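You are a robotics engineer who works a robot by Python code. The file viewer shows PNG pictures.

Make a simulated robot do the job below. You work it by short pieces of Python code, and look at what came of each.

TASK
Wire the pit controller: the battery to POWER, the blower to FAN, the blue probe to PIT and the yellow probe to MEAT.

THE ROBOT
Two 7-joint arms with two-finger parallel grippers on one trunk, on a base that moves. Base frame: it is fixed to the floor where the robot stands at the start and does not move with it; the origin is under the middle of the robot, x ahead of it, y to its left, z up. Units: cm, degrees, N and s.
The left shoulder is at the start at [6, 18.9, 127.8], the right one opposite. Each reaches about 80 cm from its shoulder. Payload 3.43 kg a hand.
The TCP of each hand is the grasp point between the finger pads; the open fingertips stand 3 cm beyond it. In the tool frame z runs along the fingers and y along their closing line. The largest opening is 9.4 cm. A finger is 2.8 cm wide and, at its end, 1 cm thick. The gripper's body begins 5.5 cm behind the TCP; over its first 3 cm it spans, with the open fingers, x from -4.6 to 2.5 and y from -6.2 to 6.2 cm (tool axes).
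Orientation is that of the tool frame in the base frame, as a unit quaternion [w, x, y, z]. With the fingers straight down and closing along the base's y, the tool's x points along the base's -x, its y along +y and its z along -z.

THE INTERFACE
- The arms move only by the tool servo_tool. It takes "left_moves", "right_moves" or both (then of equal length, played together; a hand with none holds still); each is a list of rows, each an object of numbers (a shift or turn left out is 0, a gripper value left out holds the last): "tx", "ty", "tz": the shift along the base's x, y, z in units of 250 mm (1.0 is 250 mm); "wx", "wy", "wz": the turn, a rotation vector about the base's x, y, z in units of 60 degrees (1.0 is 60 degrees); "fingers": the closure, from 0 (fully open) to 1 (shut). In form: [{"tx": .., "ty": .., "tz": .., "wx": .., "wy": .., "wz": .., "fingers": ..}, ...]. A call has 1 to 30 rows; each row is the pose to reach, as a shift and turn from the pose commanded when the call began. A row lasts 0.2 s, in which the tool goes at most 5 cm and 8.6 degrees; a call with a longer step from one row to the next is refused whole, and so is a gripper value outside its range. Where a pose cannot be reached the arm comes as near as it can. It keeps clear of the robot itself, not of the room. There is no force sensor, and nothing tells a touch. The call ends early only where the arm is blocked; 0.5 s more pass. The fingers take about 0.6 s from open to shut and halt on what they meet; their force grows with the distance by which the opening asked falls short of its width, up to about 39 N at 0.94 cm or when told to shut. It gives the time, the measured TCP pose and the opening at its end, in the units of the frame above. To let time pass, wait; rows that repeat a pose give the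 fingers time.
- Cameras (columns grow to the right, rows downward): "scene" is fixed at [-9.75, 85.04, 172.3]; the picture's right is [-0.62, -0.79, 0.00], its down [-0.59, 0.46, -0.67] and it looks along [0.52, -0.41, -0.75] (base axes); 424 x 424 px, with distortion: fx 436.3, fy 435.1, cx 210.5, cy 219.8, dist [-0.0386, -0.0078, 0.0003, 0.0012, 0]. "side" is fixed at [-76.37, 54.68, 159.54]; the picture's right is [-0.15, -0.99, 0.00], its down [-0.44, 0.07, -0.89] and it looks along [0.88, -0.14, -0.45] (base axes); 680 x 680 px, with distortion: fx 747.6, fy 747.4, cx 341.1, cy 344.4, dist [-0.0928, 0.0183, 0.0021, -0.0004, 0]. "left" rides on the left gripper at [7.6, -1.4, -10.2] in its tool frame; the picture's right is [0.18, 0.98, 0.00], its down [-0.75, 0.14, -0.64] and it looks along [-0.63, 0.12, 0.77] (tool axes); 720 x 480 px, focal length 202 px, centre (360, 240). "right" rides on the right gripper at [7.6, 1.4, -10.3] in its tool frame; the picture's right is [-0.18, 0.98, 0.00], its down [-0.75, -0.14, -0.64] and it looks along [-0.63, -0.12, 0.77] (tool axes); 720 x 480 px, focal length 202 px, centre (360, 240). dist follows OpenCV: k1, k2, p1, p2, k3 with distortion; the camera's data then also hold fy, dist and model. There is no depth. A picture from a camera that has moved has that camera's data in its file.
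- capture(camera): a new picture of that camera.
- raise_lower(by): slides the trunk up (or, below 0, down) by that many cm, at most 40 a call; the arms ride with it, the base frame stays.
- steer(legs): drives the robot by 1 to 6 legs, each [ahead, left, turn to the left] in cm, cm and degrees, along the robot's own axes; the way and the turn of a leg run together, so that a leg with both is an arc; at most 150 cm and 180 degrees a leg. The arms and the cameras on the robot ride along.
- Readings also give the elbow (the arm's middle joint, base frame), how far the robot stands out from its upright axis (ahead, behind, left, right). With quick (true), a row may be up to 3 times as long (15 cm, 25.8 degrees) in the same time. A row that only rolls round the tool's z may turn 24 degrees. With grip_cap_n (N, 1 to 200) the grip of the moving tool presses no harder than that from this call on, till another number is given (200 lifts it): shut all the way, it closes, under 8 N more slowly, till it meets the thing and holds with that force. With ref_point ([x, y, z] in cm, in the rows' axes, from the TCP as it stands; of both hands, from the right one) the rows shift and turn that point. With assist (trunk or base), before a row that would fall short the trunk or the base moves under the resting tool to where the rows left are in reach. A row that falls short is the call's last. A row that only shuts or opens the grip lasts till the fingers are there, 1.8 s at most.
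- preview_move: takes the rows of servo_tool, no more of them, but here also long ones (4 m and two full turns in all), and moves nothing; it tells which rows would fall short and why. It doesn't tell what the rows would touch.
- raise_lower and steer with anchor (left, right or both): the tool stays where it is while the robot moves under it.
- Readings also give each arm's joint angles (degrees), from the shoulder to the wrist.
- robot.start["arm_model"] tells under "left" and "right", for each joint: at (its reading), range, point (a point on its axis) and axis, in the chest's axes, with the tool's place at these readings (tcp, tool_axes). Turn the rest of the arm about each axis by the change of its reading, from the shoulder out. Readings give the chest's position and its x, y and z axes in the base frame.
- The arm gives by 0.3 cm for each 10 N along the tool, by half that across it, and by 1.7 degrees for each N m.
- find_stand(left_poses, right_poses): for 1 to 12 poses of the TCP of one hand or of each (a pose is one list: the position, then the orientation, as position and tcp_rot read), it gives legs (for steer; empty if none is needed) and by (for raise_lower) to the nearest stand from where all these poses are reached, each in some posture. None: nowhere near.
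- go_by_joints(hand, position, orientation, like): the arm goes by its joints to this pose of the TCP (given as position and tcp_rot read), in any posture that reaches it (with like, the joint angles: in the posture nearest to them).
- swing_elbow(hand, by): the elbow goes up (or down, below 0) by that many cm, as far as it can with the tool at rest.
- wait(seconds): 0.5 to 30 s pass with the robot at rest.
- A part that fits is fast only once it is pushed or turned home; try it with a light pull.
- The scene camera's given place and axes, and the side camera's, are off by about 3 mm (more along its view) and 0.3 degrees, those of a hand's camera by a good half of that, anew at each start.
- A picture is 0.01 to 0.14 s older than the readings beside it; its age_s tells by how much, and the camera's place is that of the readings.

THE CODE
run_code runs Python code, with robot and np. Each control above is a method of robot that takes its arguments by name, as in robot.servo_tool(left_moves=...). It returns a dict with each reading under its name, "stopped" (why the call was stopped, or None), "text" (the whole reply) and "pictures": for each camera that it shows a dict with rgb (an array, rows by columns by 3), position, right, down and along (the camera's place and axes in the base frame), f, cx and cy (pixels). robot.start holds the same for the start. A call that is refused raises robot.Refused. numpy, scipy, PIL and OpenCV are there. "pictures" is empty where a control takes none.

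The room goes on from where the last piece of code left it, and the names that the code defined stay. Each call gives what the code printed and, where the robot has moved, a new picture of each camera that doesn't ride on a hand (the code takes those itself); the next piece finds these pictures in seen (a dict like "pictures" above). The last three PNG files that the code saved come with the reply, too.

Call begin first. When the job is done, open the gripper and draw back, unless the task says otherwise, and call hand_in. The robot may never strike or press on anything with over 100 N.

Request:
begin()

```text
The code runs in /workdir/runs/start0.
clock: 0.0
left_position: [14.2, 43.89, 121.0]
left_tcp_rot: [0.0, 0.0, 1.0, 0.001]
left_width: 9.38
left_joint angles: [71.6, -0.7, 8.0, 129.8, 0.0, 42.8, -71.6]
left_elbow: [7.48, 23.84, 159.03]
right_position: [28.51, 0.6, 124.91]
right_tcp_rot: [0.001, 0.001, 1.0, -0.001]
right_width: 9.41
right_joint angles: [-40.6, -1.8, 12.5, 115.6, 0.0, 53.7, 40.6]
right_elbow: [10.34, -15.2, 158.75]
trunk travel left (down, up): [-85.0, 14.0]
robot x, y, heading: [0.6, 0.25, 0.0]
stands out: [33.9, 23.0, 50.1, 28.0]
chest position: [0.02, 0.08, 127.76]
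chest axes: [[1.0, 0.0, -0.0002], [0.0, 1.0, -0.001], [0.0002, 0.001, 1.0]]
at 0 s; pictures: scene, side
```

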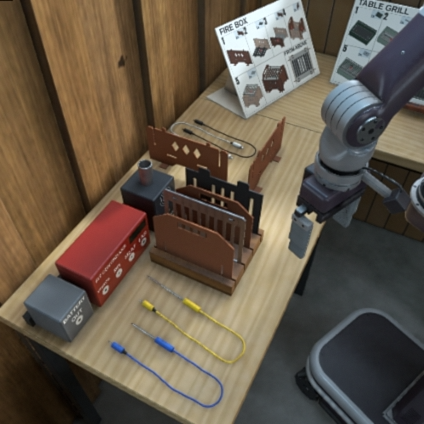

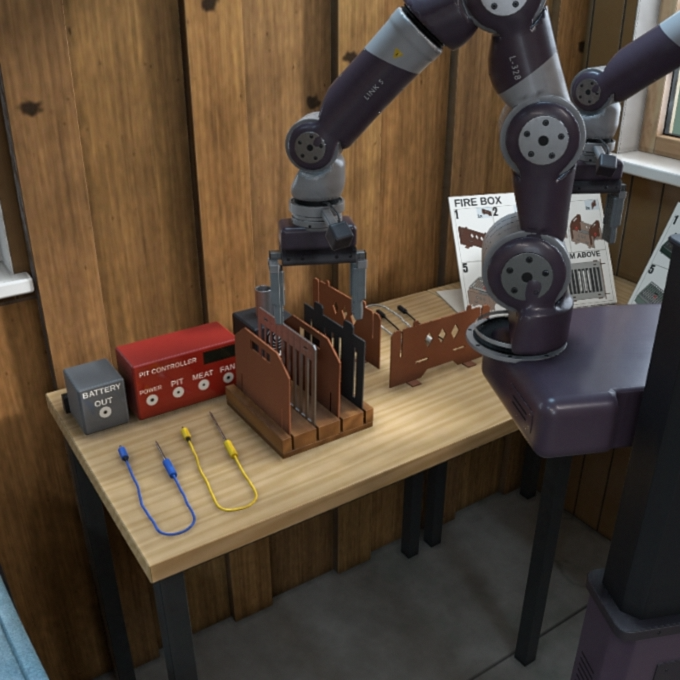

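```python
import numpy as np, cv2, json
from PIL import Image
print({k:(v if k not in('pictures',) else list(v.keys())) for k,v in robot.start.items()})
r=robot.capture(camera='left'); pl=r['pictures']['left']; print({k:v for k,v in pl.items() if k!='rgb'})
r2=robot.capture(camera='right'); pr=r2['pictures']['right']
Image.fromarray(pl['rgb']).resize((1440,960),Image.LANCZOS).save('l.png'); Image.fromarray(pr['rgb']).resize((1440,960),Image.LANCZOS).save('r.png')
Image.fromarray(robot.start['pictures']['scene']['rgb']).resize((1272,1272),Image.LANCZOS).save('s.png')
print({k:v for k,v in robot.start['pictures']['scene'].items() if k!='rgb'})
```

```text
{'stopped': None, 'text': 'clock: 0.0\nleft_position: [14.2, 43.89, 121.0]\nleft_tcp_rot: [0.0, 0.0, 1.0, 0.001]\nleft_width: 9.38\nleft_joint angles: [71.6, -0.7, 8.0, 129.8, 0.0, 42.8, -71.6]\nleft_elbow: [7.48, 23.84, 159.03]\nright_position: [28.51, 0.6, 124.91]\nright_tcp_rot: [0.001, 0.001, 1.0, -0.001]\nright_width: 9.41\nright_joint angles: [-40.6, -1.8, 12.5, 115.6, 0.0, 53.7, 40.6]\nright_elbow: [10.34, -15.2, 158.75]\ntrunk travel left (down, up): [-85.0, 14.0]\nrobot x, y, heading: [0.6, 0.25, 0.0]\nstands out: [33.9, 23.0, 50.1, 28.0]\nchest position: [0.02, 0.08, 127.76]\nchest axes: [[1.0, 0.0, -0.0002], [0.0, 1.0, -0.001], [0.0002, 0.001, 1.0]]', 'clock': 0.0, 'left_position': [14.2, 43.89, 121.0], 'left_tcp_rot': [0.0, 0.0, 1.0, 0.001], 'left_width': 9.38, 'left_joint angles': [71.6, -0.7, 8.0, 129.8, 0.0, 42.8, -71.6], 'left_elbow': [7.48, 23.84, 159.03], 'right_position': [28.51, 0.6, 124.91], 'right_tcp_rot': [0.001, 0.001, 1.0, -0.001], 'right_width': 9.41, 'right_joint angles': [-40.6, -1.8, 12.5, 115.6, 0.0, 53.7, 40.6], 'right_elbow': [10.34, -15.2, 158.75], 'trunk travel left (down, up)': [-85.0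, 14.0], 'robot x, y, heading': [0.6, 0.25, 0.0], 'stands out': [33.9, 23.0, 50.1, 28.0], 'chest position': [0.02, 0.08, 127.76], 'chest axes': [[1.0, 0.0, -0.0002], [0.0, 1.0, -0.001], [0.0002, 0.001, 1.0]], 'pictures': ['scene', 'right', 'left', 'side'], 'arm_model': {'left': {'at': [71.62, -0.72, 8.05, 129.82, 0.0, 42.85, -71.62], 'range': [[-129.0, 129.0], [-18.0, 155.0], [-26.0, 95.0], [2.0, 147.0], [-164.0, 164.0], [-115.0, 55.0], [-172.0, 172.0]], 'point': [[5.98, 18.77, -9.94], [5.98, 18.76, 0.06], [5.91, 18.55, 15.93], [7.63, 23.72, 31.24], [10.29, 31.72, 27.27], [14.24, 43.61, 13.8], [14.24, 43.62, 6.8]], 'axis': [[-0.0002, -0.001, 1.0], [-0.949, 0.3153, 0.0001], [-0.949, 0.3153, 0.0001], [-0.949, 0.3153, 0.0001], [-0.2146, -0.6462, 0.7324], [-0.949, 0.3153, 0.0001], [-0.0002, -0.0011, 1.0]], 'slides': [False, False, False, False, False, False, False], 'tcp': [14.24, 43.63, -6.7], 'tool_axes': [[-1.0, 0.0, -0.0002], [0.0, 1.0, 0.0011], [0.0002, 0.0011, -1.0]]}, 'right': {'at': [-40.61, -1.78, 12.46, 115.59, 0.0, 53.72, 40.6], 'range': [[-129.0, 129.0], [-18.0, 155.0], [-26.0, 95.0], [2.0, 147.0], [-164.0, 164.0], [-115.0, 55.0], [-172.0, 172.0]], 'point': [[5.98, -19.0, -9.98], [5.98, -19.01, 0.02], [5.6, -19.34, 15.89], [10.42, -15.22, 30.85], [17.28, -9.34, 28.53], [28.54, 0.32, 17.66], [28.54, 0.33, 10.66]], 'axis': [[0.0002, 0.001, -1.0], [-0.6509, 0.7592, 0.0006], [-0.6509, 0.7592, 0.0006], [-0.6509, 0.7592, 0.0006], [0.6121, 0.5253, -0.591], [-0.6509, 0.7591, 0.0006], [0.0002, 0.001, -1.0]], 'slides': [False, False, False, False, False, False, False], 'tcp': [28.54, 0.34, -2.84], 'tool_axes': [[-1.0, -0.0002, -0.0002], [-0.0002, 1.0, 0.001], [0.0002, 0.001, -1.0]]}}}
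{'position': array([  6.72,  42.54, 131.05]), 'right': array([-1.851e-01,  9.827e-01, -1.000e-04]), 'down': array([0.754 , 0.142 , 0.6414]), 'along': array([ 0.6303,  0.1187, -0.7673]), 'f': 201.6, 'cx': 360.0, 'cy': 240.0, 'age_s': 0.048}
{'position': array([ -9.75,  85.04, 172.3 ]), 'right': array([-0.6192, -0.7853,  0.    ]), 'down': array([-0.5864,  0.4623, -0.6651]), 'along': array([ 0.5223, -0.4118, -0.7467]), 'f': 436.3, 'cx': 210.5, 'cy': 219.8, 'fy': 435.1, 'dist': array([-0.0386, -0.0078,  0.0003,  0.0012,  0.    ]), 'model': 'radial', 'age_s': 0.042}
at 0 s; pictures: l.png, r.png, s.png
```

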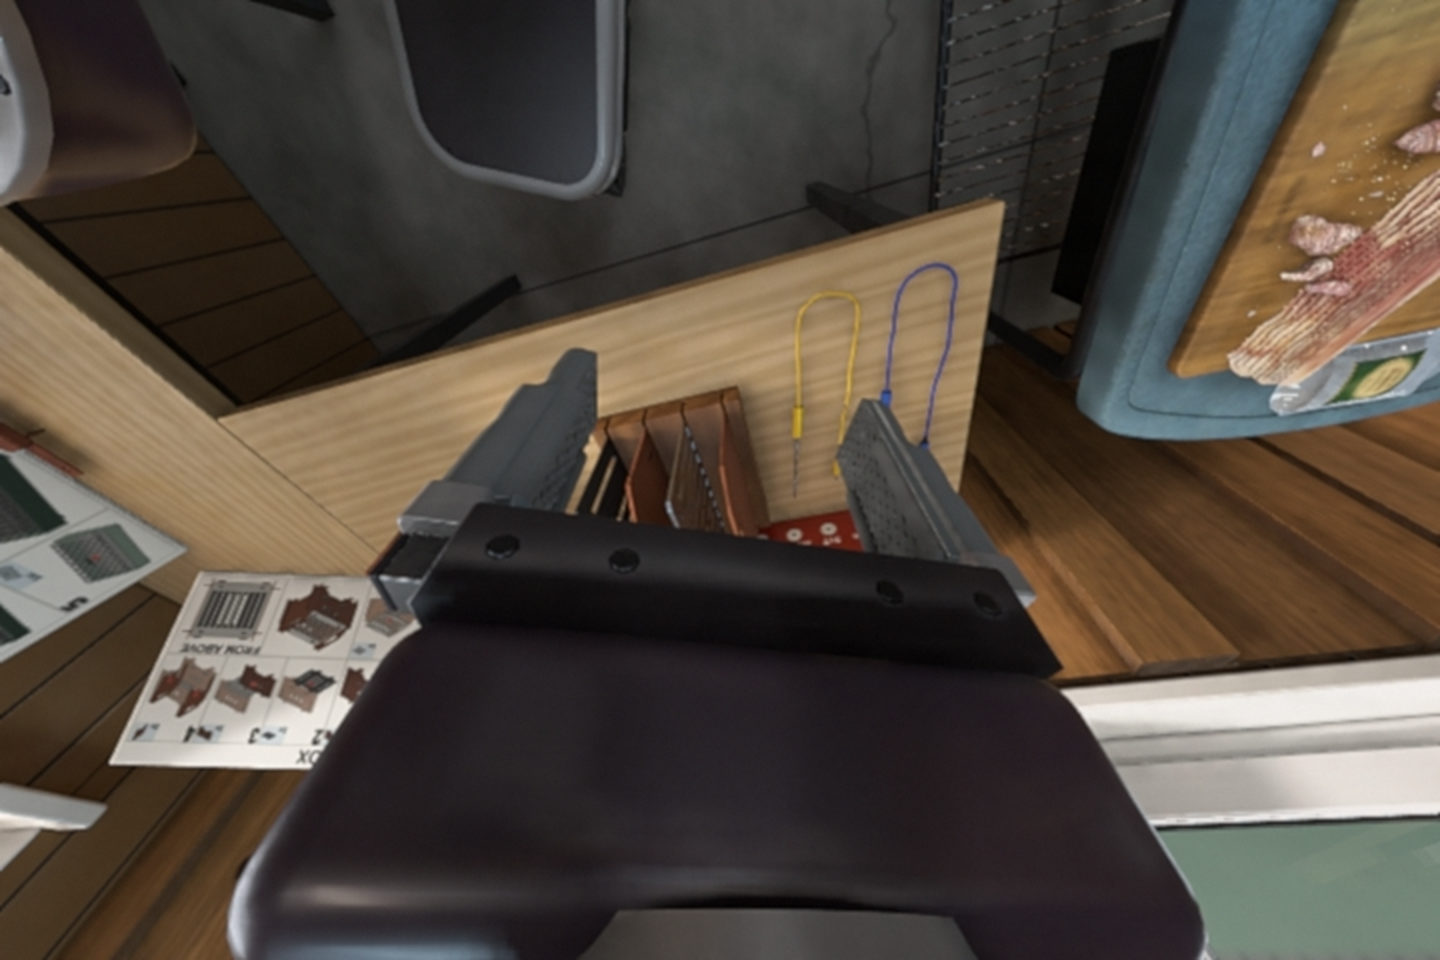

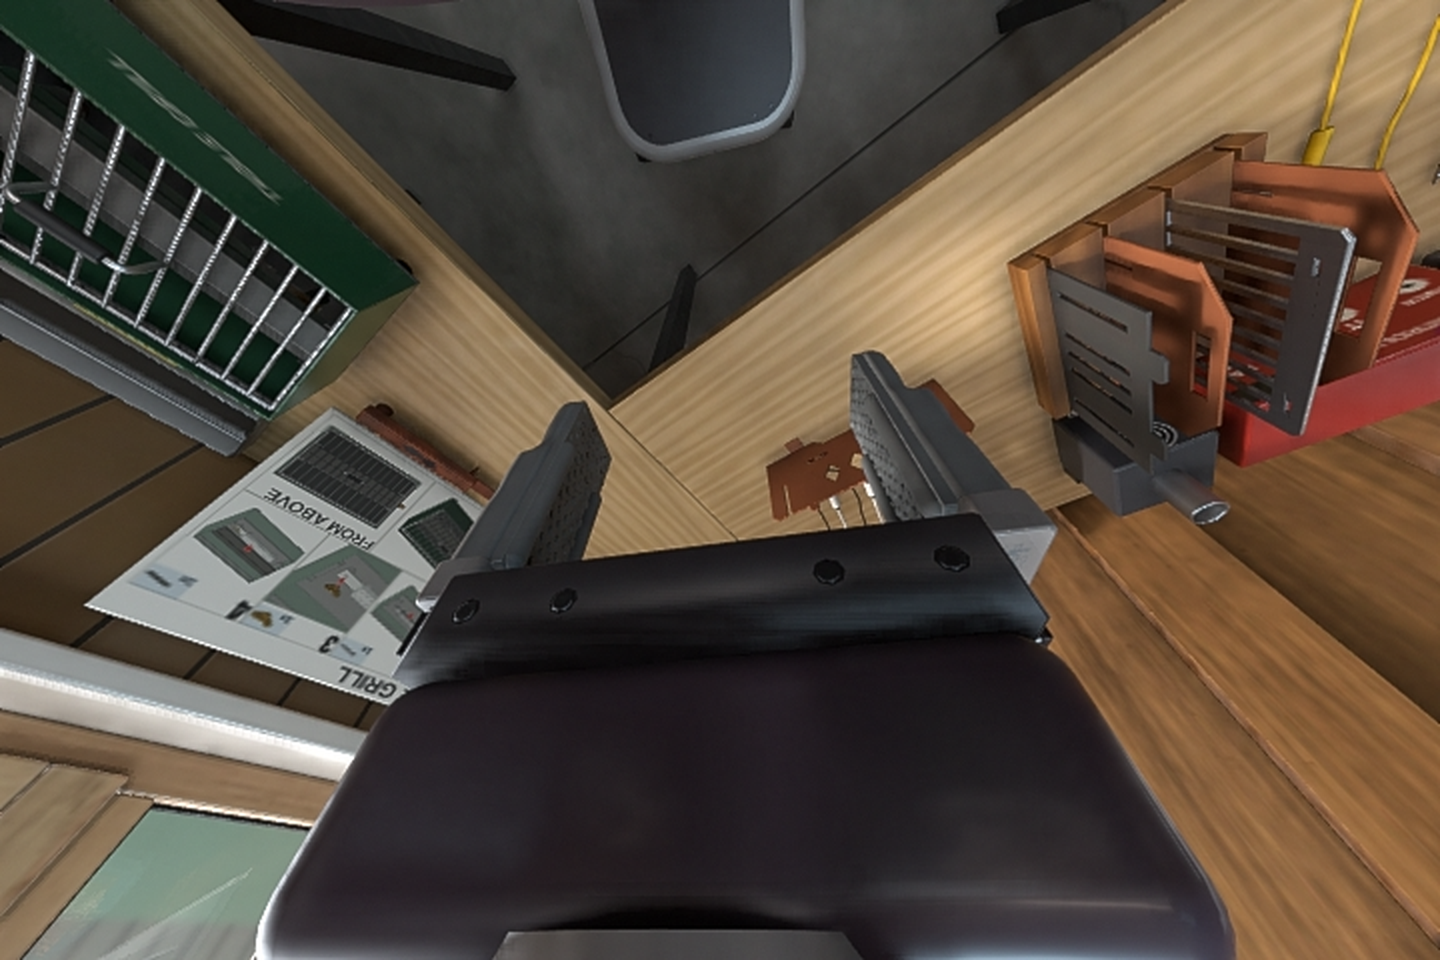

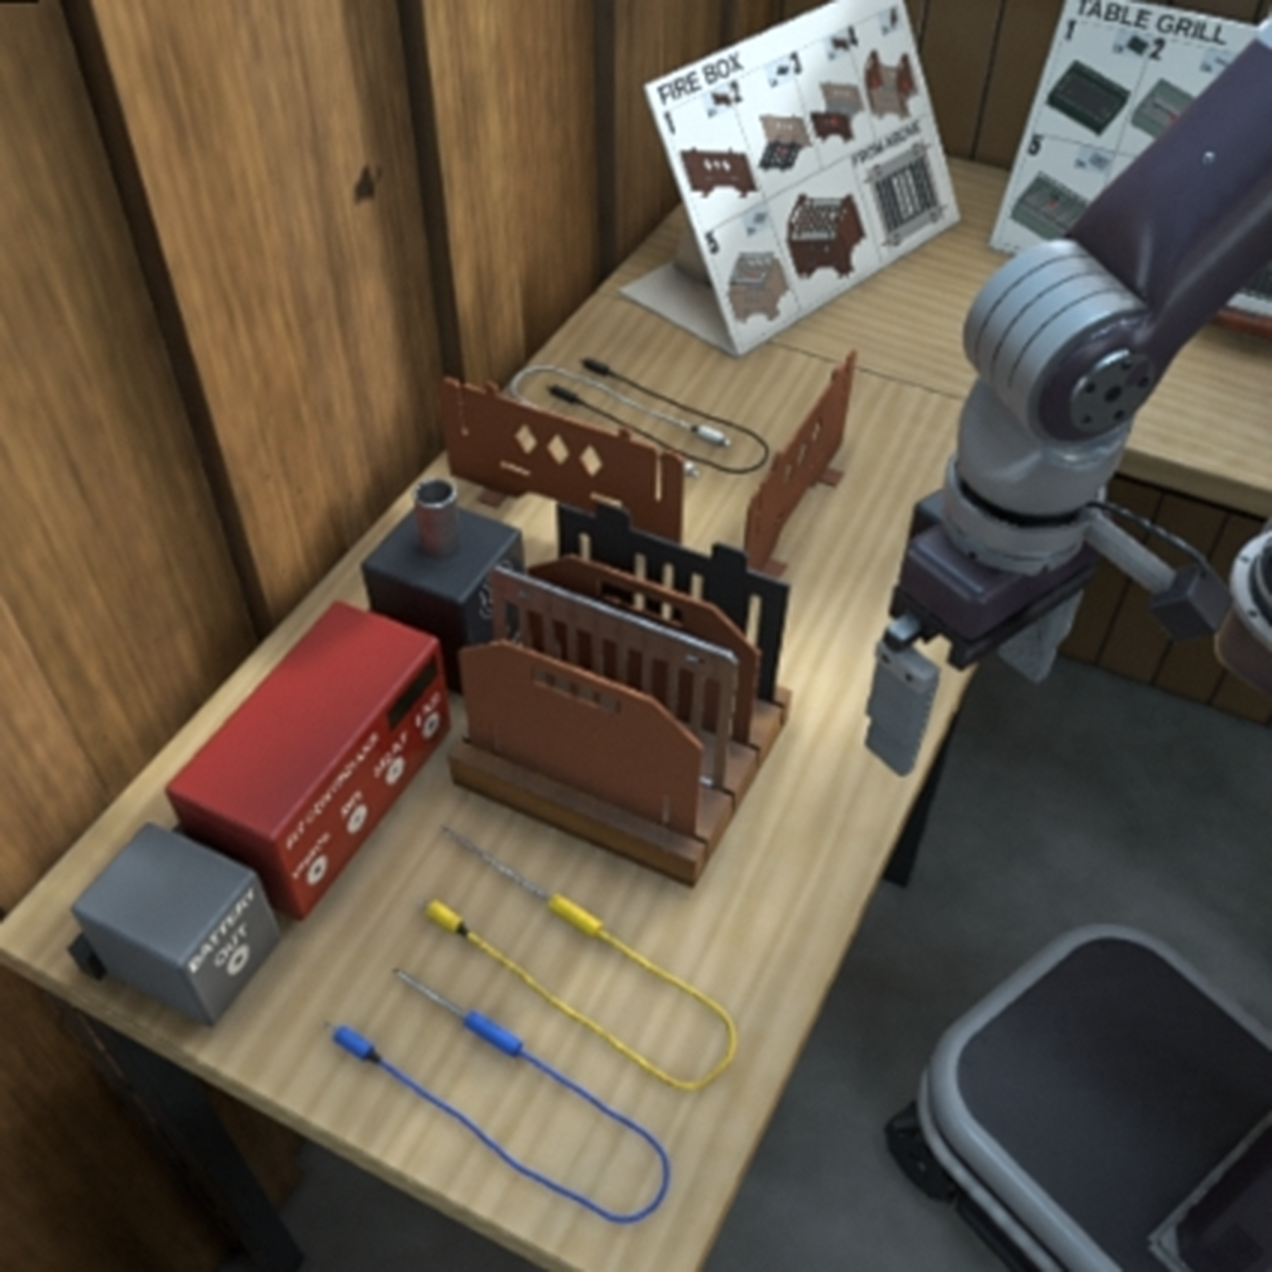

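```python
from scipy.spatial.transform import Rotation as Rot
np.set_printoptions(precision=2,suppress=True,linewidth=160)
def camR(p):
    R=np.array([p['right'],p['down'],p['along']],float)
    U,S,Vt=np.linalg.svd(R); return U@Vt
def camK(p): return np.array([[p['f'],0,p['cx']],[0,p.get('fy',p['f']),p['cy']],[0,0,1.]])
def ray(p,u,v):
    d=p.get('dist',None)
    if d is not None:
        x=cv2.undistortPoints(np.array([[[u,v]]],float),camK(p),np.array(d,float))[0,0]
    else: x=np.array([(u-p['cx'])/p['f'],(v-p['cy'])/p['f']])
    d=camR(p).T@np.array([x[0],x[1],1.]); return np.array(p['position'],float),d/np.linalg.norm(d)
def proj(p,X):
    X=np.atleast_2d(np.array(X,float)); c=(X-np.array(p['position']))@camR(p).T
    d=p.get('dist',np.zeros(5))
    uv=cv2.projectPoints(c,np.zeros(3),np.zeros(3),camK(p),np.array(d,float))[0][:,0]
    return uv if len(uv)>1 else uv[0]
def onz(p,u,v,z):
    o,d=ray(p,u,v); return o+d*(z-o[2])/d[2]
def onplane(p,u,v,P,n):
    o,d=ray(p,u,v); return o+d*((np.array(P)-o)@n)/(d@n)
def tri(obs,verbose=True):
    A=np.zeros((3,3));b=np.zeros(3)
    for p,u,v in obs:
        o,d=ray(p,u,v);M=np.eye(3)-np.outer(d,d);A+=M;b+=M@o
    X=np.linalg.solve(A,b)
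    if verbose: print('tri',X,'res px',[np.round(proj(p,X)-[u,v],1).tolist() for p,u,v in obs])
    return X
def crop(p,box,s,name,grid=None,marks=None):
    rgb=p['rgb'] if isinstance(p,dict) else p
    x0,y0,x1,y1=box
    im=cv2.resize(np.ascontiguousarray(rgb[y0:y1,x0:x1]),None,fx=s,fy=s,interpolation=cv2.INTER_CUBIC)
    if grid:
        for x in range((x0//grid+1)*grid,x1,grid):
            X=int((x-x0+.5)*s); cv2.line(im,(X,0),(X,10),(0,255,0),1); cv2.putText(im,str(x),(X-12,22),0,0.4,(0,255,0),1)
            for y in range((y0//grid+1)*grid,y1,grid):
                Y=int((y-y0+.5)*s); cv2.circle(im,(X,Y),1,(0,255,0),-1)
        for y in range((y0//grid+1)*grid,y1,grid):
            Y=int((y-y0+.5)*s); cv2.line(im,(0,Y),(10,Y),(0,255,0),1); cv2.putText(im,str(y),(12,Y+4),0,0.4,(0,255,0),1)
    if marks is not None:
        for (u,v) in np.atleast_2d(marks):
            cv2.drawMarker(im,(int((u-x0+.5)*s),int((v-y0+.5)*s)),(255,0,255),cv2.MARKER_CROSS,12,1)
    if name: Image.fromarray(im).save(name)
    return im
S0=robot.start['pictures']['scene']; D0=robot.start['pictures']['side']
crop(D0,(40,260,300,540),5,'a.png',20)
crop(D0,(220,240,500,480),5,'b.png',20)
crop(S0,(0,140,280,424),5,'c.png',20)
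```

```text
at 0 s; pictures: a.png, b.png, c.png
```

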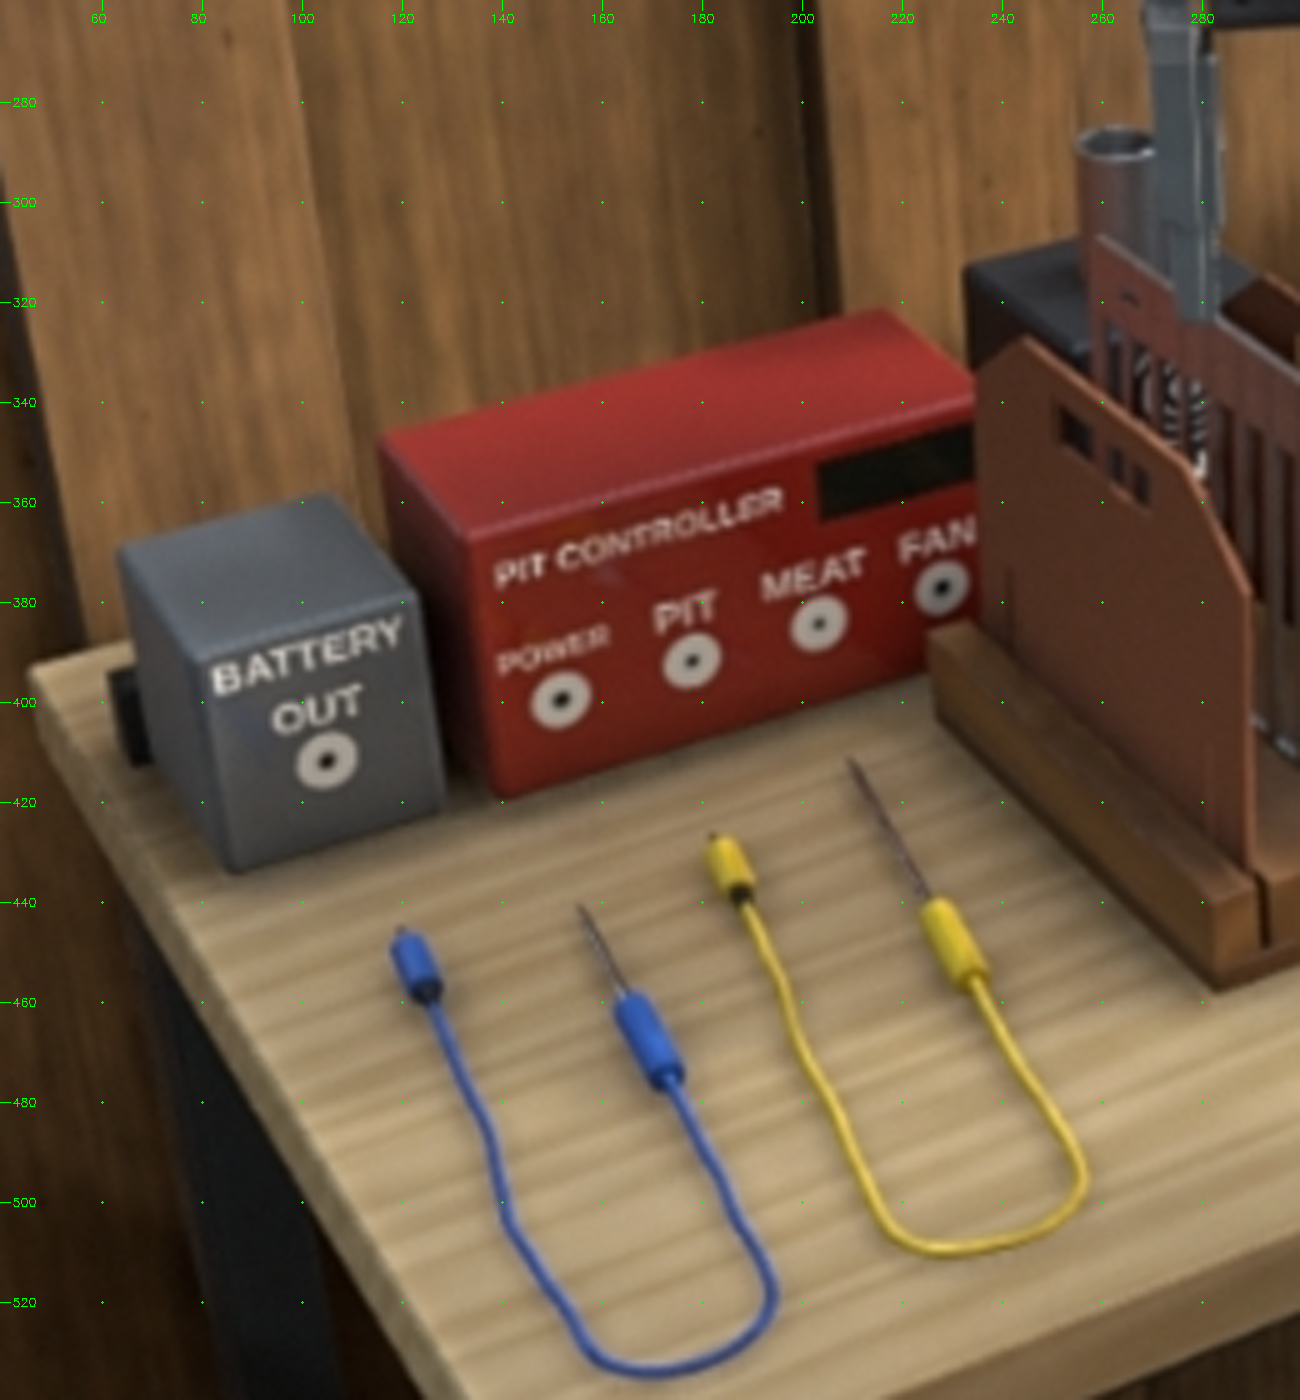

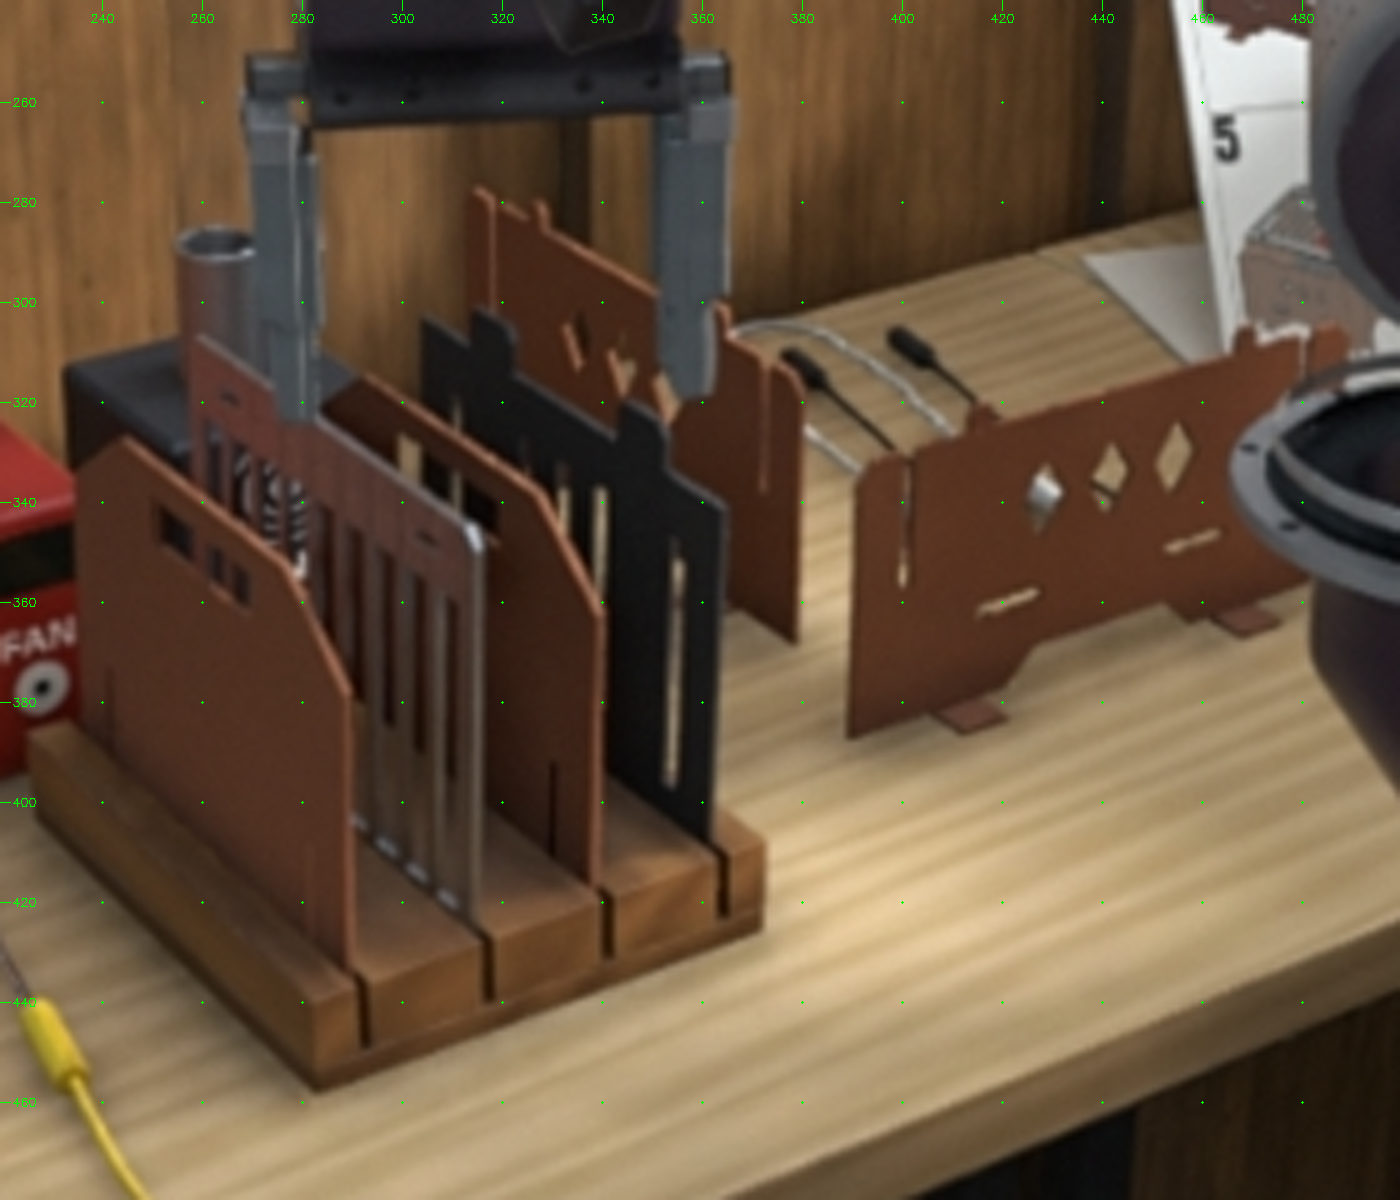

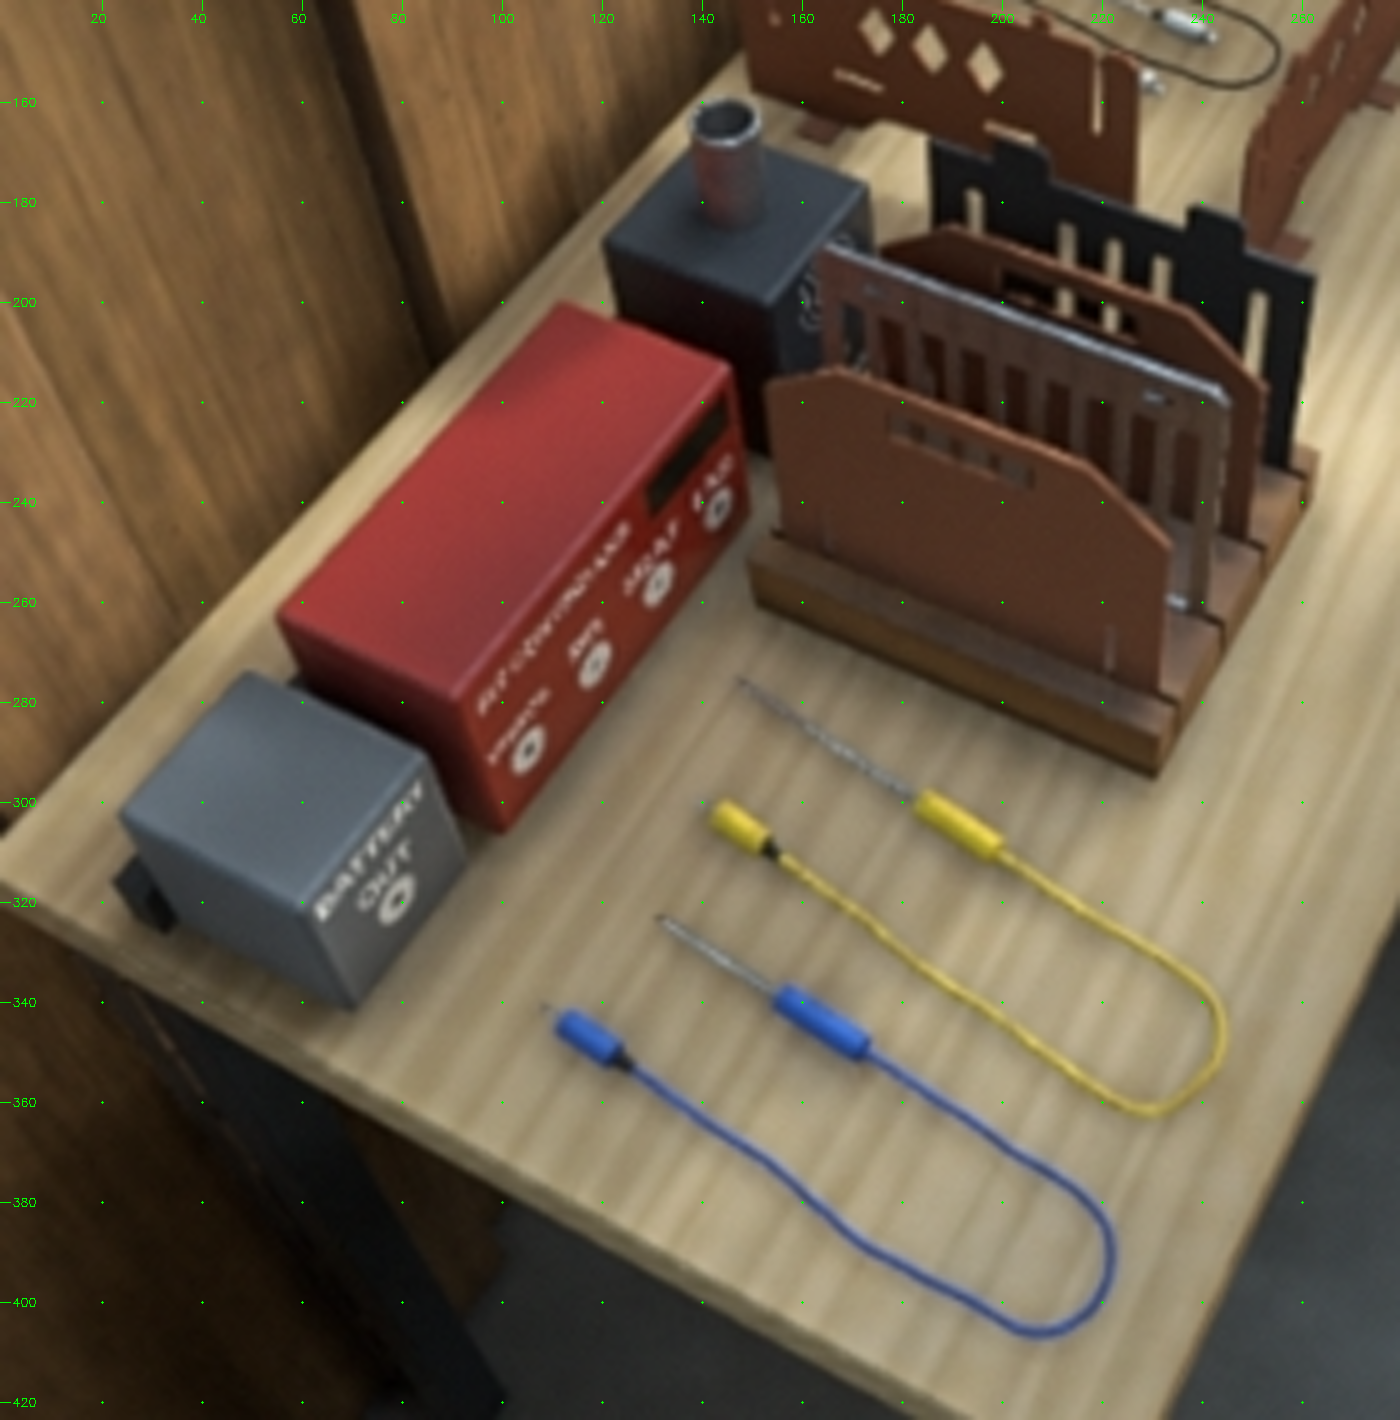

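```python
def A(x,y): return (D0,40+x/5-.5,260+y/5-.5)
def B(x,y): return (D0,220+x/5-.5,240+y/5-.5)
def C(x,y): return (S0,x/5-.5,140+y/5-.5)
pts={}
for n,a,c in [('OUT',A(326,761),C(396,900)),('POWER',A(561,699),C(529,749)),('PIT',A(692,661),C(595,664)),('MEAT',A(819,623),C(658,584)),('FAN',A(941,588),C(718,508)),
 ('ctl_fl_bot',A(503,798),C(501,833)),('ctl_fl_top',A(470,540),C(448,697)),('ctl_bl_top',A(381,441),C(277,617)),('ctl_br_top',A(882,309),C(563,300)),
 ('bat_fl_bot',A(232,873),C(352,1010)),('bat_fl_top',A(201,656),C(304,904)),('bat_fr_top',A(414,594),C(421,754)),
 ('rack_near_l_bot',A(1218,992),C(1156,778)),('rack_far_l_top',A(928,637),C(750,562)),('rack_far_l_bot',A(938,714),C(758,603)),('rack_near_r_top',B(767,846),C(1318,456)),
 ('chimney',A(1116,143),C(725,120)),('blower_bl_top',A(964,270),C(603,243)),
 ('plate1_far_top',A(1026,337),C(838,367)),('grate_far_top',A(1100,234),C(825,243)),('grate_near_top',B(478,530),C(1225,392)),('black_far_top',B(422,316),C(929,141)),('black_near_top',B(726,508),C(1315,276)),
 ('blue_plug',A(415,962),C(588,1036)),('blue_tip',A(400,927),C(543,1007)),('yel_plug',A(731,865),C(740,826)),('blue_handle',A(649,1040),C(820,1022)),('yel_handle',A(955,945),C(958,825)),('yel_probe_tip',A(850,759),C(738,681))]:
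    print(n,end=' ');pts[n]=tri([a,c])
```

```text
OUT tri [43.67 79.3  88.31] res px [[2.5, -1.4], [-1.3, 2.1]]
POWER tri [46.76 71.03 88.43] res px [[2.4, -1.6], [-1.2, 2.1]]
PIT tri [48.99 66.3  88.39] res px [[2.4, -1.7], [-1.2, 2.0]]
MEAT tri [51.12 61.55 88.45] res px [[2.2, -1.7], [-1.1, 2.0]]
FAN tri [53.27 56.81 88.45] res px [[2.3, -1.9], [-1.1, 2.1]]
ctl_fl_bot tri [46.14 73.6  84.66] res px [[2.3, -1.4], [-1.1, 1.9]]
ctl_fl_top tri [46.46 73.58 95.46] res px [[2.0, -1.3], [-1.1, 1.8]]
ctl_bl_top tri [54.52 77.59 95.78] res px [[2.2, -1.4], [-1.2, 1.9]]
ctl_br_top tri [63.11 58.47 96.17] res px [[2.4, -2.1], [-1.2, 2.4]]
bat_fl_bot tri [42.37 83.03 84.64] res px [[2.5, -1.3], [-1.3, 2.1]]
bat_fl_top tri [42.31 82.72 93.78] res px [[2.5, -1.3], [-1.4, 2.1]]
bat_fr_top tri [45.74 75.66 93.82] res px [[2.3, -1.4], [-1.3, 2.0]]
rack_near_l_bot tri [29.86 48.11 84.68] res px [[2.2, -1.8], [-0.9, 1.8]]
rack_far_l_top tri [49.5  57.38 88.42] res px [[2.3, -1.9], [-1.1, 2.1]]
rack_far_l_bot tri [49.64 57.26 84.88] res px [[2.2, -1.8], [-1.1, 2.0]]
rack_near_r_top tri [37.67 31.04 88.24] res px [[1.7, -1.7], [-0.8, 1.5]]
chimney tri [ 62.11  48.8  103.22] res px [[2.1, -2.2], [-1.1, 2.3]]
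blower_bl_top tri [64.66 55.14 96.94] res px [[2.1, -1.9], [-1.1, 2.1]]
plate1_far_top tri [ 46.38  53.07 102.23] res px [[1.9, -1.7], [-1.0, 1.9]]
grate_far_top tri [ 51.68  50.02 103.82] res px [[2.0, -1.9], [-1.0, 2.1]]
grate_near_top tri [ 33.81  41.84 103.88] res px [[1.8, -1.9], [-0.9, 1.8]]
black_far_top tri [ 55.84  41.32 102.2 ] res px [[1.9, -2.0], [-0.9, 2.0]]
black_near_top tri [ 37.82  32.75 102.03] res px [[1.6, -1.8], [-0.8, 1.6]]
blue_plug tri [34.69 75.59 85.3 ] res px [[2.5, -1.4], [-1.2, 2.0]]
blue_tip tri [37.13 76.4  85.17] res px [[2.3, -1.3], [-1.1, 1.9]]
yel_plug tri [39.34 64.88 85.28] res px [[2.2, -1.5], [-1.0, 1.8]]
blue_handle tri [29.27 67.35 85.04] res px [[2.3, -1.5], [-1.0, 1.9]]
yel_handle tri [33.32 56.99 85.14] res px [[2.2, -1.6], [-1.0, 1.8]]
yel_probe_tip tri [46.11 60.63 85.26] res px [[2.1, -1.6], [-1.0, 1.8]]
at 0 s; pictures: none, as the robot has not moved
```

```python
TH=np.radians(24.6)
ea=np.array([np.cos(TH),np.sin(TH),0]); eb=np.array([-np.sin(TH),np.cos(TH),0]); ez=np.array([0,0,1.])
RT=np.array([ea,eb,ez]).T
def W(a,b=None,z=None):
    v=np.array(a,float) if b is None else np.array([a,b,z],float)
    return v@RT.T
def T(X): return np.array(X,float)@RT
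for k,v in pts.items(): print(k,T(v))
def ortho(p,z,ar,br,s,name=None,grid=10):
    a=np.arange(ar[1],ar[0],-1/s); b=np.arange(br[1],br[0],-1/s)
    bb,aa=np.meshgrid(b,a); X=W(np.stack([aa.ravel(),bb.ravel(),np.full(aa.size,z)],1))
    c=(X-p['position'])@camR(p).T
    x=c[:,0]/c[:,2];y=c[:,1]/c[:,2]
    bad=(c[:,2]<=0)
    if 'dist' in p:
        k1,k2,p1,p2,k3=p['dist'];r2=x*x+y*y;bad|=r2>1.5;f=1+k1*r2+k2*r2*r2
        x,y=x*f+2*p1*x*y+p2*(r2+2*x*x),y*f+p1*(r2+2*y*y)+2*p2*x*y
    u=x*p['f']+p['cx'];v=y*p.get('fy',p['f'])+p['cy'];u[bad]=-10
    im=cv2.remap(p['rgb'],u.reshape(aa.shape).astype('f4'),v.reshape(aa.shape).astype('f4'),cv2.INTER_CUBIC)
    if grid:
        for A_ in np.arange(np.ceil(ar[0]/grid)*grid,ar[1],grid):
            Y=int(round((ar[1]-A_)*s)); cv2.putText(im,'%g'%A_,(2,Y+4),0,0.45,(0,255,0),1)
            for B_ in np.arange(np.ceil(br[0]/grid)*grid,br[1],grid):
                X_=int(round((br[1]-B_)*s)); cv2.drawMarker(im,(X_,Y),(0,255,0),cv2.MARKER_CROSS,5,1)
        for B_ in np.arange(np.ceil(br[0]/grid)*grid,br[1],grid):
            cv2.putText(im,'%g'%B_,(int((br[1]-B_)*s)-8,12),0,0.45,(0,255,0),1)
    if name: Image.fromarray(im).save(name)
    return im
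ortho(pl,84.6,(-30,100),(-60,120),7,'a.png'); ortho(pl,0,(-40,100),(-60,120),7,'b.png'); ortho(S0,84.6,(20,100),(-50,75),10,'c.png')
```

```text
OUT [72.72 53.92 88.31]
POWER [72.09 45.12 88.43]
PIT [72.14 39.89 88.39]
MEAT [72.11 34.69 88.45]
FAN [72.08 29.48 88.45]
ctl_fl_bot [72.59 47.72 84.66]
ctl_fl_top [72.87 47.56 95.46]
ctl_bl_top [81.87 47.85 95.78]
ctl_br_top [81.72 26.89 96.17]
bat_fl_bot [73.09 57.86 84.64]
bat_fl_top [72.9  57.6  93.78]
bat_fr_top [73.09 49.75 93.82]
rack_near_l_bot [47.18 31.31 84.68]
rack_far_l_top [68.9  31.57 88.42]
rack_far_l_bot [68.97 31.4  84.88]
rack_near_r_top [47.17 12.54 88.24]
chimney [ 76.79  18.51 103.22]
blower_bl_top [81.74 23.22 96.94]
plate1_far_top [ 64.27  28.94 102.23]
grate_far_top [ 67.81  23.97 103.82]
grate_near_top [ 48.16  23.97 103.88]
black_far_top [ 67.97  14.32 102.2 ]
black_near_top [ 48.03  14.04 102.03]
blue_plug [63.01 54.29 85.3 ]
blue_tip [65.56 54.01 85.17]
yel_plug [62.78 42.62 85.28]
blue_handle [54.65 49.05 85.04]
yel_handle [54.02 37.95 85.14]
yel_probe_tip [67.17 35.93 85.26]
at 0 s; pictures: a.png, b.png, c.png
```

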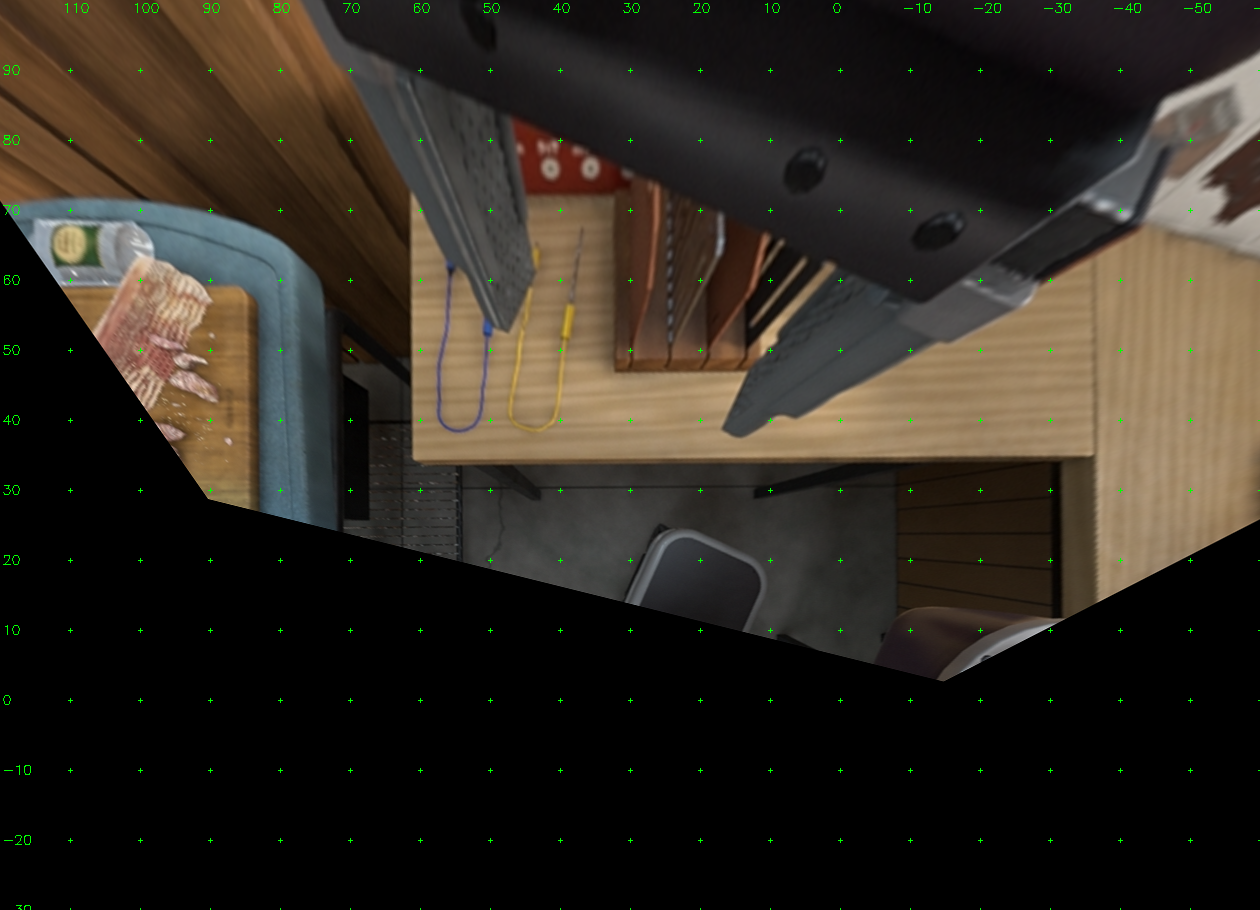

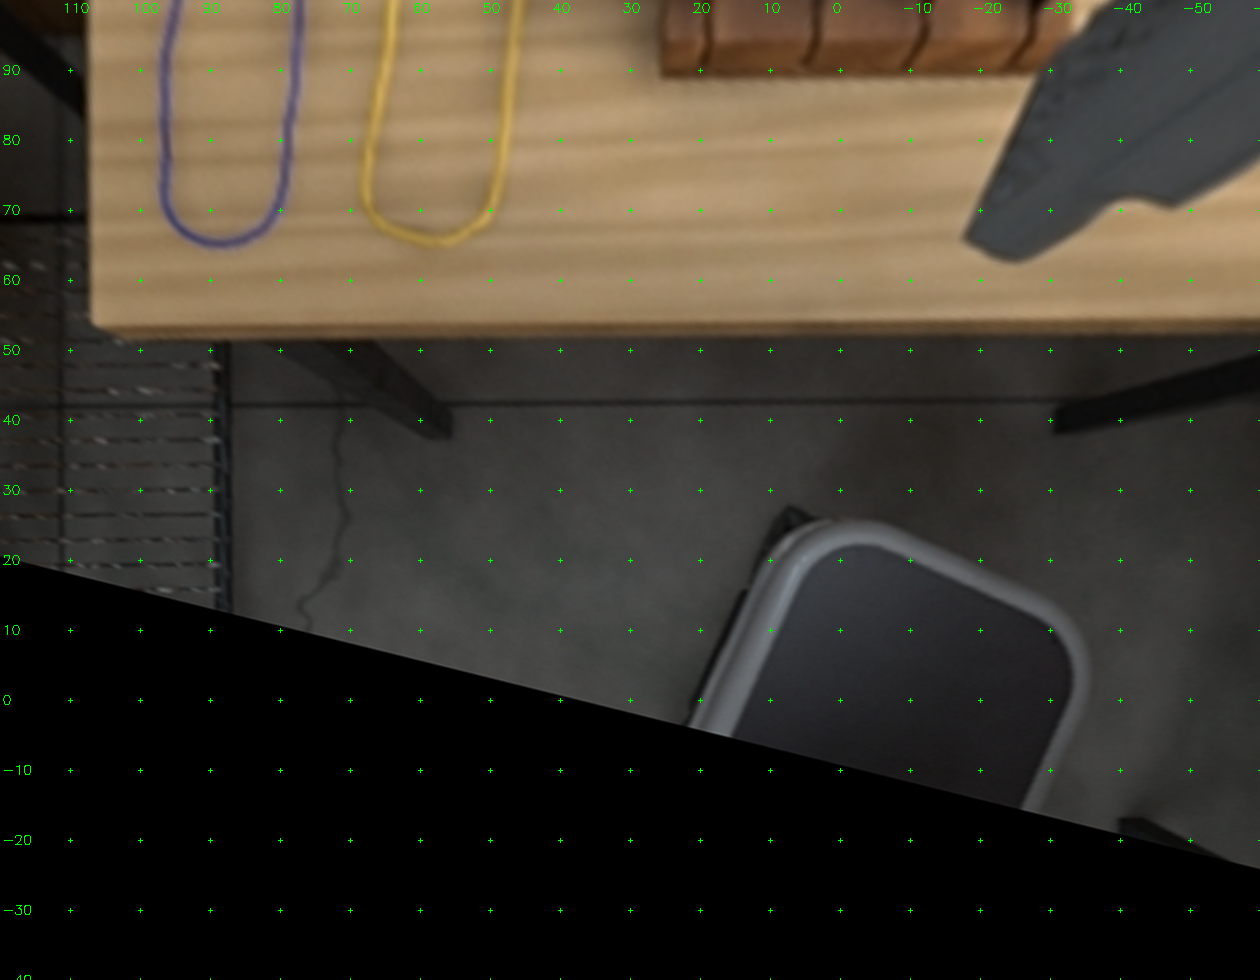

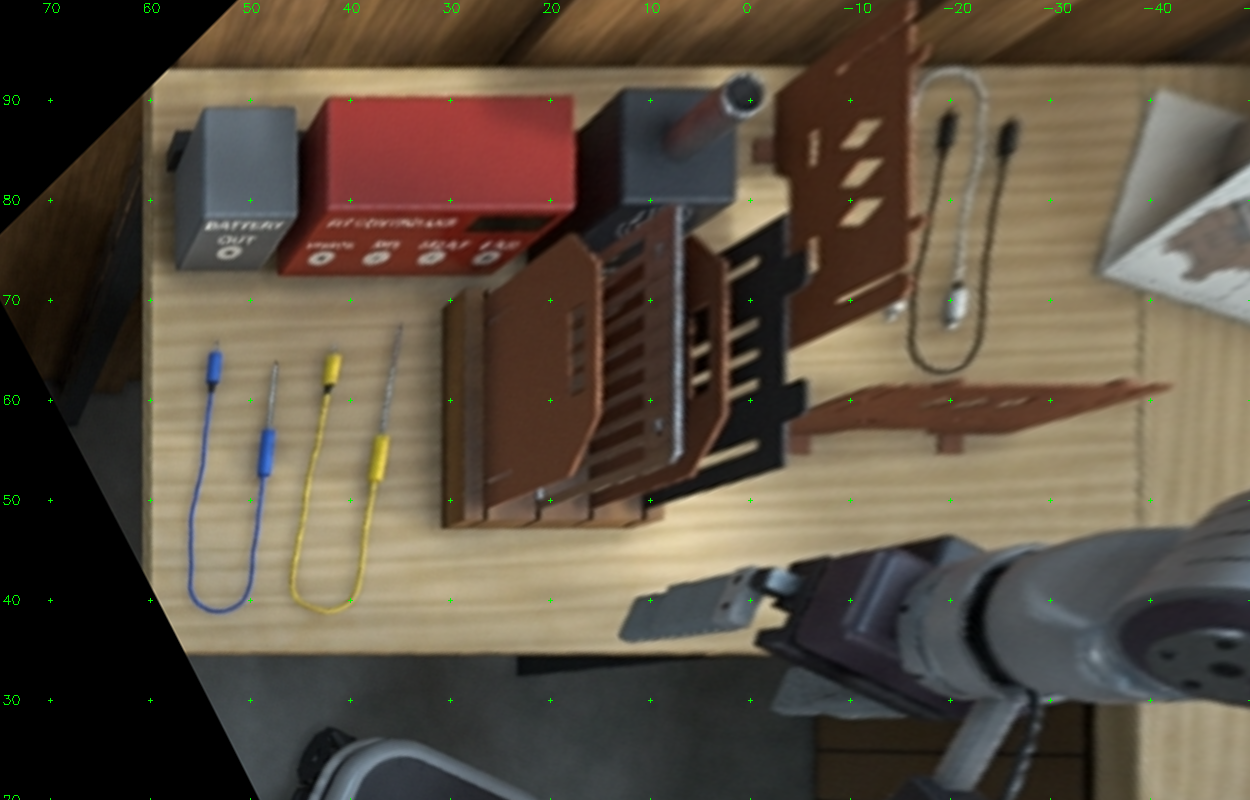

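```python
import datetime
last=robot.start
def upd(r):
    global last
    if 'left_position' in r: last=r
    if r.get('stopped'): print('STOPPED:',r['stopped'])
    return r
def pose(h,r=None):
    r=r or last
    q=r[h+'_tcp_rot']; return np.array(r[h+'_position'],float),Rot.from_quat([q[1],q[2],q[3],q[0]]).as_matrix()
def quat(R):
    q=Rot.from_matrix(R).as_quat(); return [float(q[3]),float(q[0]),float(q[1]),float(q[2])]
def Rx(d): return Rot.from_euler('x',d,degrees=True).as_matrix()
def Ry(d): return Rot.from_euler('y',d,degrees=True).as_matrix()
def Rz(d): return Rot.from_euler('z',d,degrees=True).as_matrix()
DOWN=np.diag([-1.,1,-1])
def ori(yaw=0,tilt=0,roll=0):
    # table frame: yaw about z; tilt>0: fingers point forward(+a) ; roll>0: fingers point to the left
    return RT@Rz(yaw)@Rx(roll)@Ry(-tilt)@DOWN
def status():
    for h in('left','right'):
        p,R=pose(h); print(h,'T',T(p),'z',T(R[:,2]),'y',T(R[:,1]),'w',last[h+'_width'],'j',last[h+'_joint angles'])
    b=last['robot x, y, heading']; print('base',T([b[0],b[1],0])[:2],b[2],'chest z',last['chest position'][2],'clock',last['clock'],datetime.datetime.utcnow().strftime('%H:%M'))
def mkrow(d,w,f=None):
    r=dict(tx=d[0]/25,ty=d[1]/25,tz=d[2]/25,wx=w[0]/60,wy=w[1]/60,wz=w[2]/60)
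    r={k:float(v) for k,v in r.items()}
    if f is not None: r['fingers']=float(f)
    return r
def delta(h,P,R):
    p0,R0=pose(h)
    d=np.zeros(3) if P is None else W(P)-p0
    w=np.zeros(3) if R is None else np.degrees(Rot.from_matrix(R@R0.T).as_rotvec())
    return d,w
def smooth(n):
    s=np.arange(1,n+1)/n
    return s if n<4 else 0.5*s+0.5*(3*s*s-2*s**3)
def nrows(d,w,v,wv): return max(1,int(np.ceil(1.26*max(np.linalg.norm(d)/v,np.linalg.norm(w)/wv))))
def go(h,P=None,R=None,f=None,v=3.5,wv=7,prev=False,**kw):
    d,w=delta(h,P,R); n=nrows(d,w,v,wv)
    if prev:
        n=min(n,30); return robot.preview_move(**{h+'_moves':[mkrow(d*s,w*s,f) for s in smooth(n)]})['text']
    k=int(np.ceil(n/30))
    for i in range(k):
        m=int(np.ceil(n/k))
        r=upd(robot.servo_tool(**{h+'_moves':[mkrow(d*s/k,w*s/k,f) for s in smooth(m)]},**kw))
        if r.get('stopped'): break
    return r
def rel(h,dT=(0,0,0),wT=(0,0,0),f=None,v=1.0,wv=5,n=None,**kw):
    d=W(dT);w=W(wT); n=n or min(30,nrows(d,w,v,wv))
    return upd(robot.servo_tool(**{h+'_moves':[mkrow(d*s,w*s,f) for s in smooth(n)]},**kw))
def grip(h,f,n=1,**kw): return upd(robot.servo_tool(**{h+'_moves':[{'fingers':float(f)}]*n},**kw))
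def cap(c):
    r=robot.capture(camera=c); return r['pictures'][c]
def show(p,name,s=2,flip=False):
    im=cv2.resize(p['rgb'],None,fx=s,fy=s,interpolation=cv2.INTER_CUBIC)
    if flip: im=im[::-1,::-1]
    Image.fromarray(im).save(name)
tg=W(14,15,0); b=last['robot x, y, heading']
r=upd(robot.steer(legs=[[float(tg[0]-b[0]),float(tg[1]-b[1]),0],[0,0,24.6]])); print(r['text']); status()
```

```text
clock: 3.0
left_position: [0.6, 64.69, 120.93]
left_tcp_rot: [0.0, -0.214, 0.977, -0.001]
left_width: 9.38
left_joint angles: [71.6, -0.7, 8.0, 129.8, 0.0, 42.9, -71.6]
left_elbow: [2.8, 43.94, 158.62]
right_position: [31.6, 31.46, 124.88]
right_tcp_rot: [0.0, -0.214, 0.977, -0.001]
right_width: 9.41
right_joint angles: [-40.7, -1.7, 12.4, 115.5, -0.1, 53.8, 40.7]
right_elbow: [21.65, 9.61, 158.66]
trunk travel left (down, up): [-85.0, 14.0]
robot x, y, heading: [5.99, 18.95, 24.5]
stands out: [33.9, 25.0, 50.0, 28.0]
chest position: [5.77, 19.02, 127.81]
chest axes: [[0.9088, 0.4172, -0.0002], [-0.4172, 0.9088, -0.0006], [-0.0001, 0.0007, 1.0]]
left T [ 27.47  58.57 120.93] z [-0. -0. -1.] y [-0.  1. -0.] w 9.38 j [71.6, -0.7, 8.0, 129.8, 0.0, 42.9, -71.6]
right T [ 41.83  15.45 124.88] z [-0. -0. -1.] y [-0.  1. -0.] w 9.41 j [-40.7, -1.7, 12.4, 115.5, -0.1, 53.8, 40.7]
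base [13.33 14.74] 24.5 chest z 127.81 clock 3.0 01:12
at 3 s; pictures: scene, side
```

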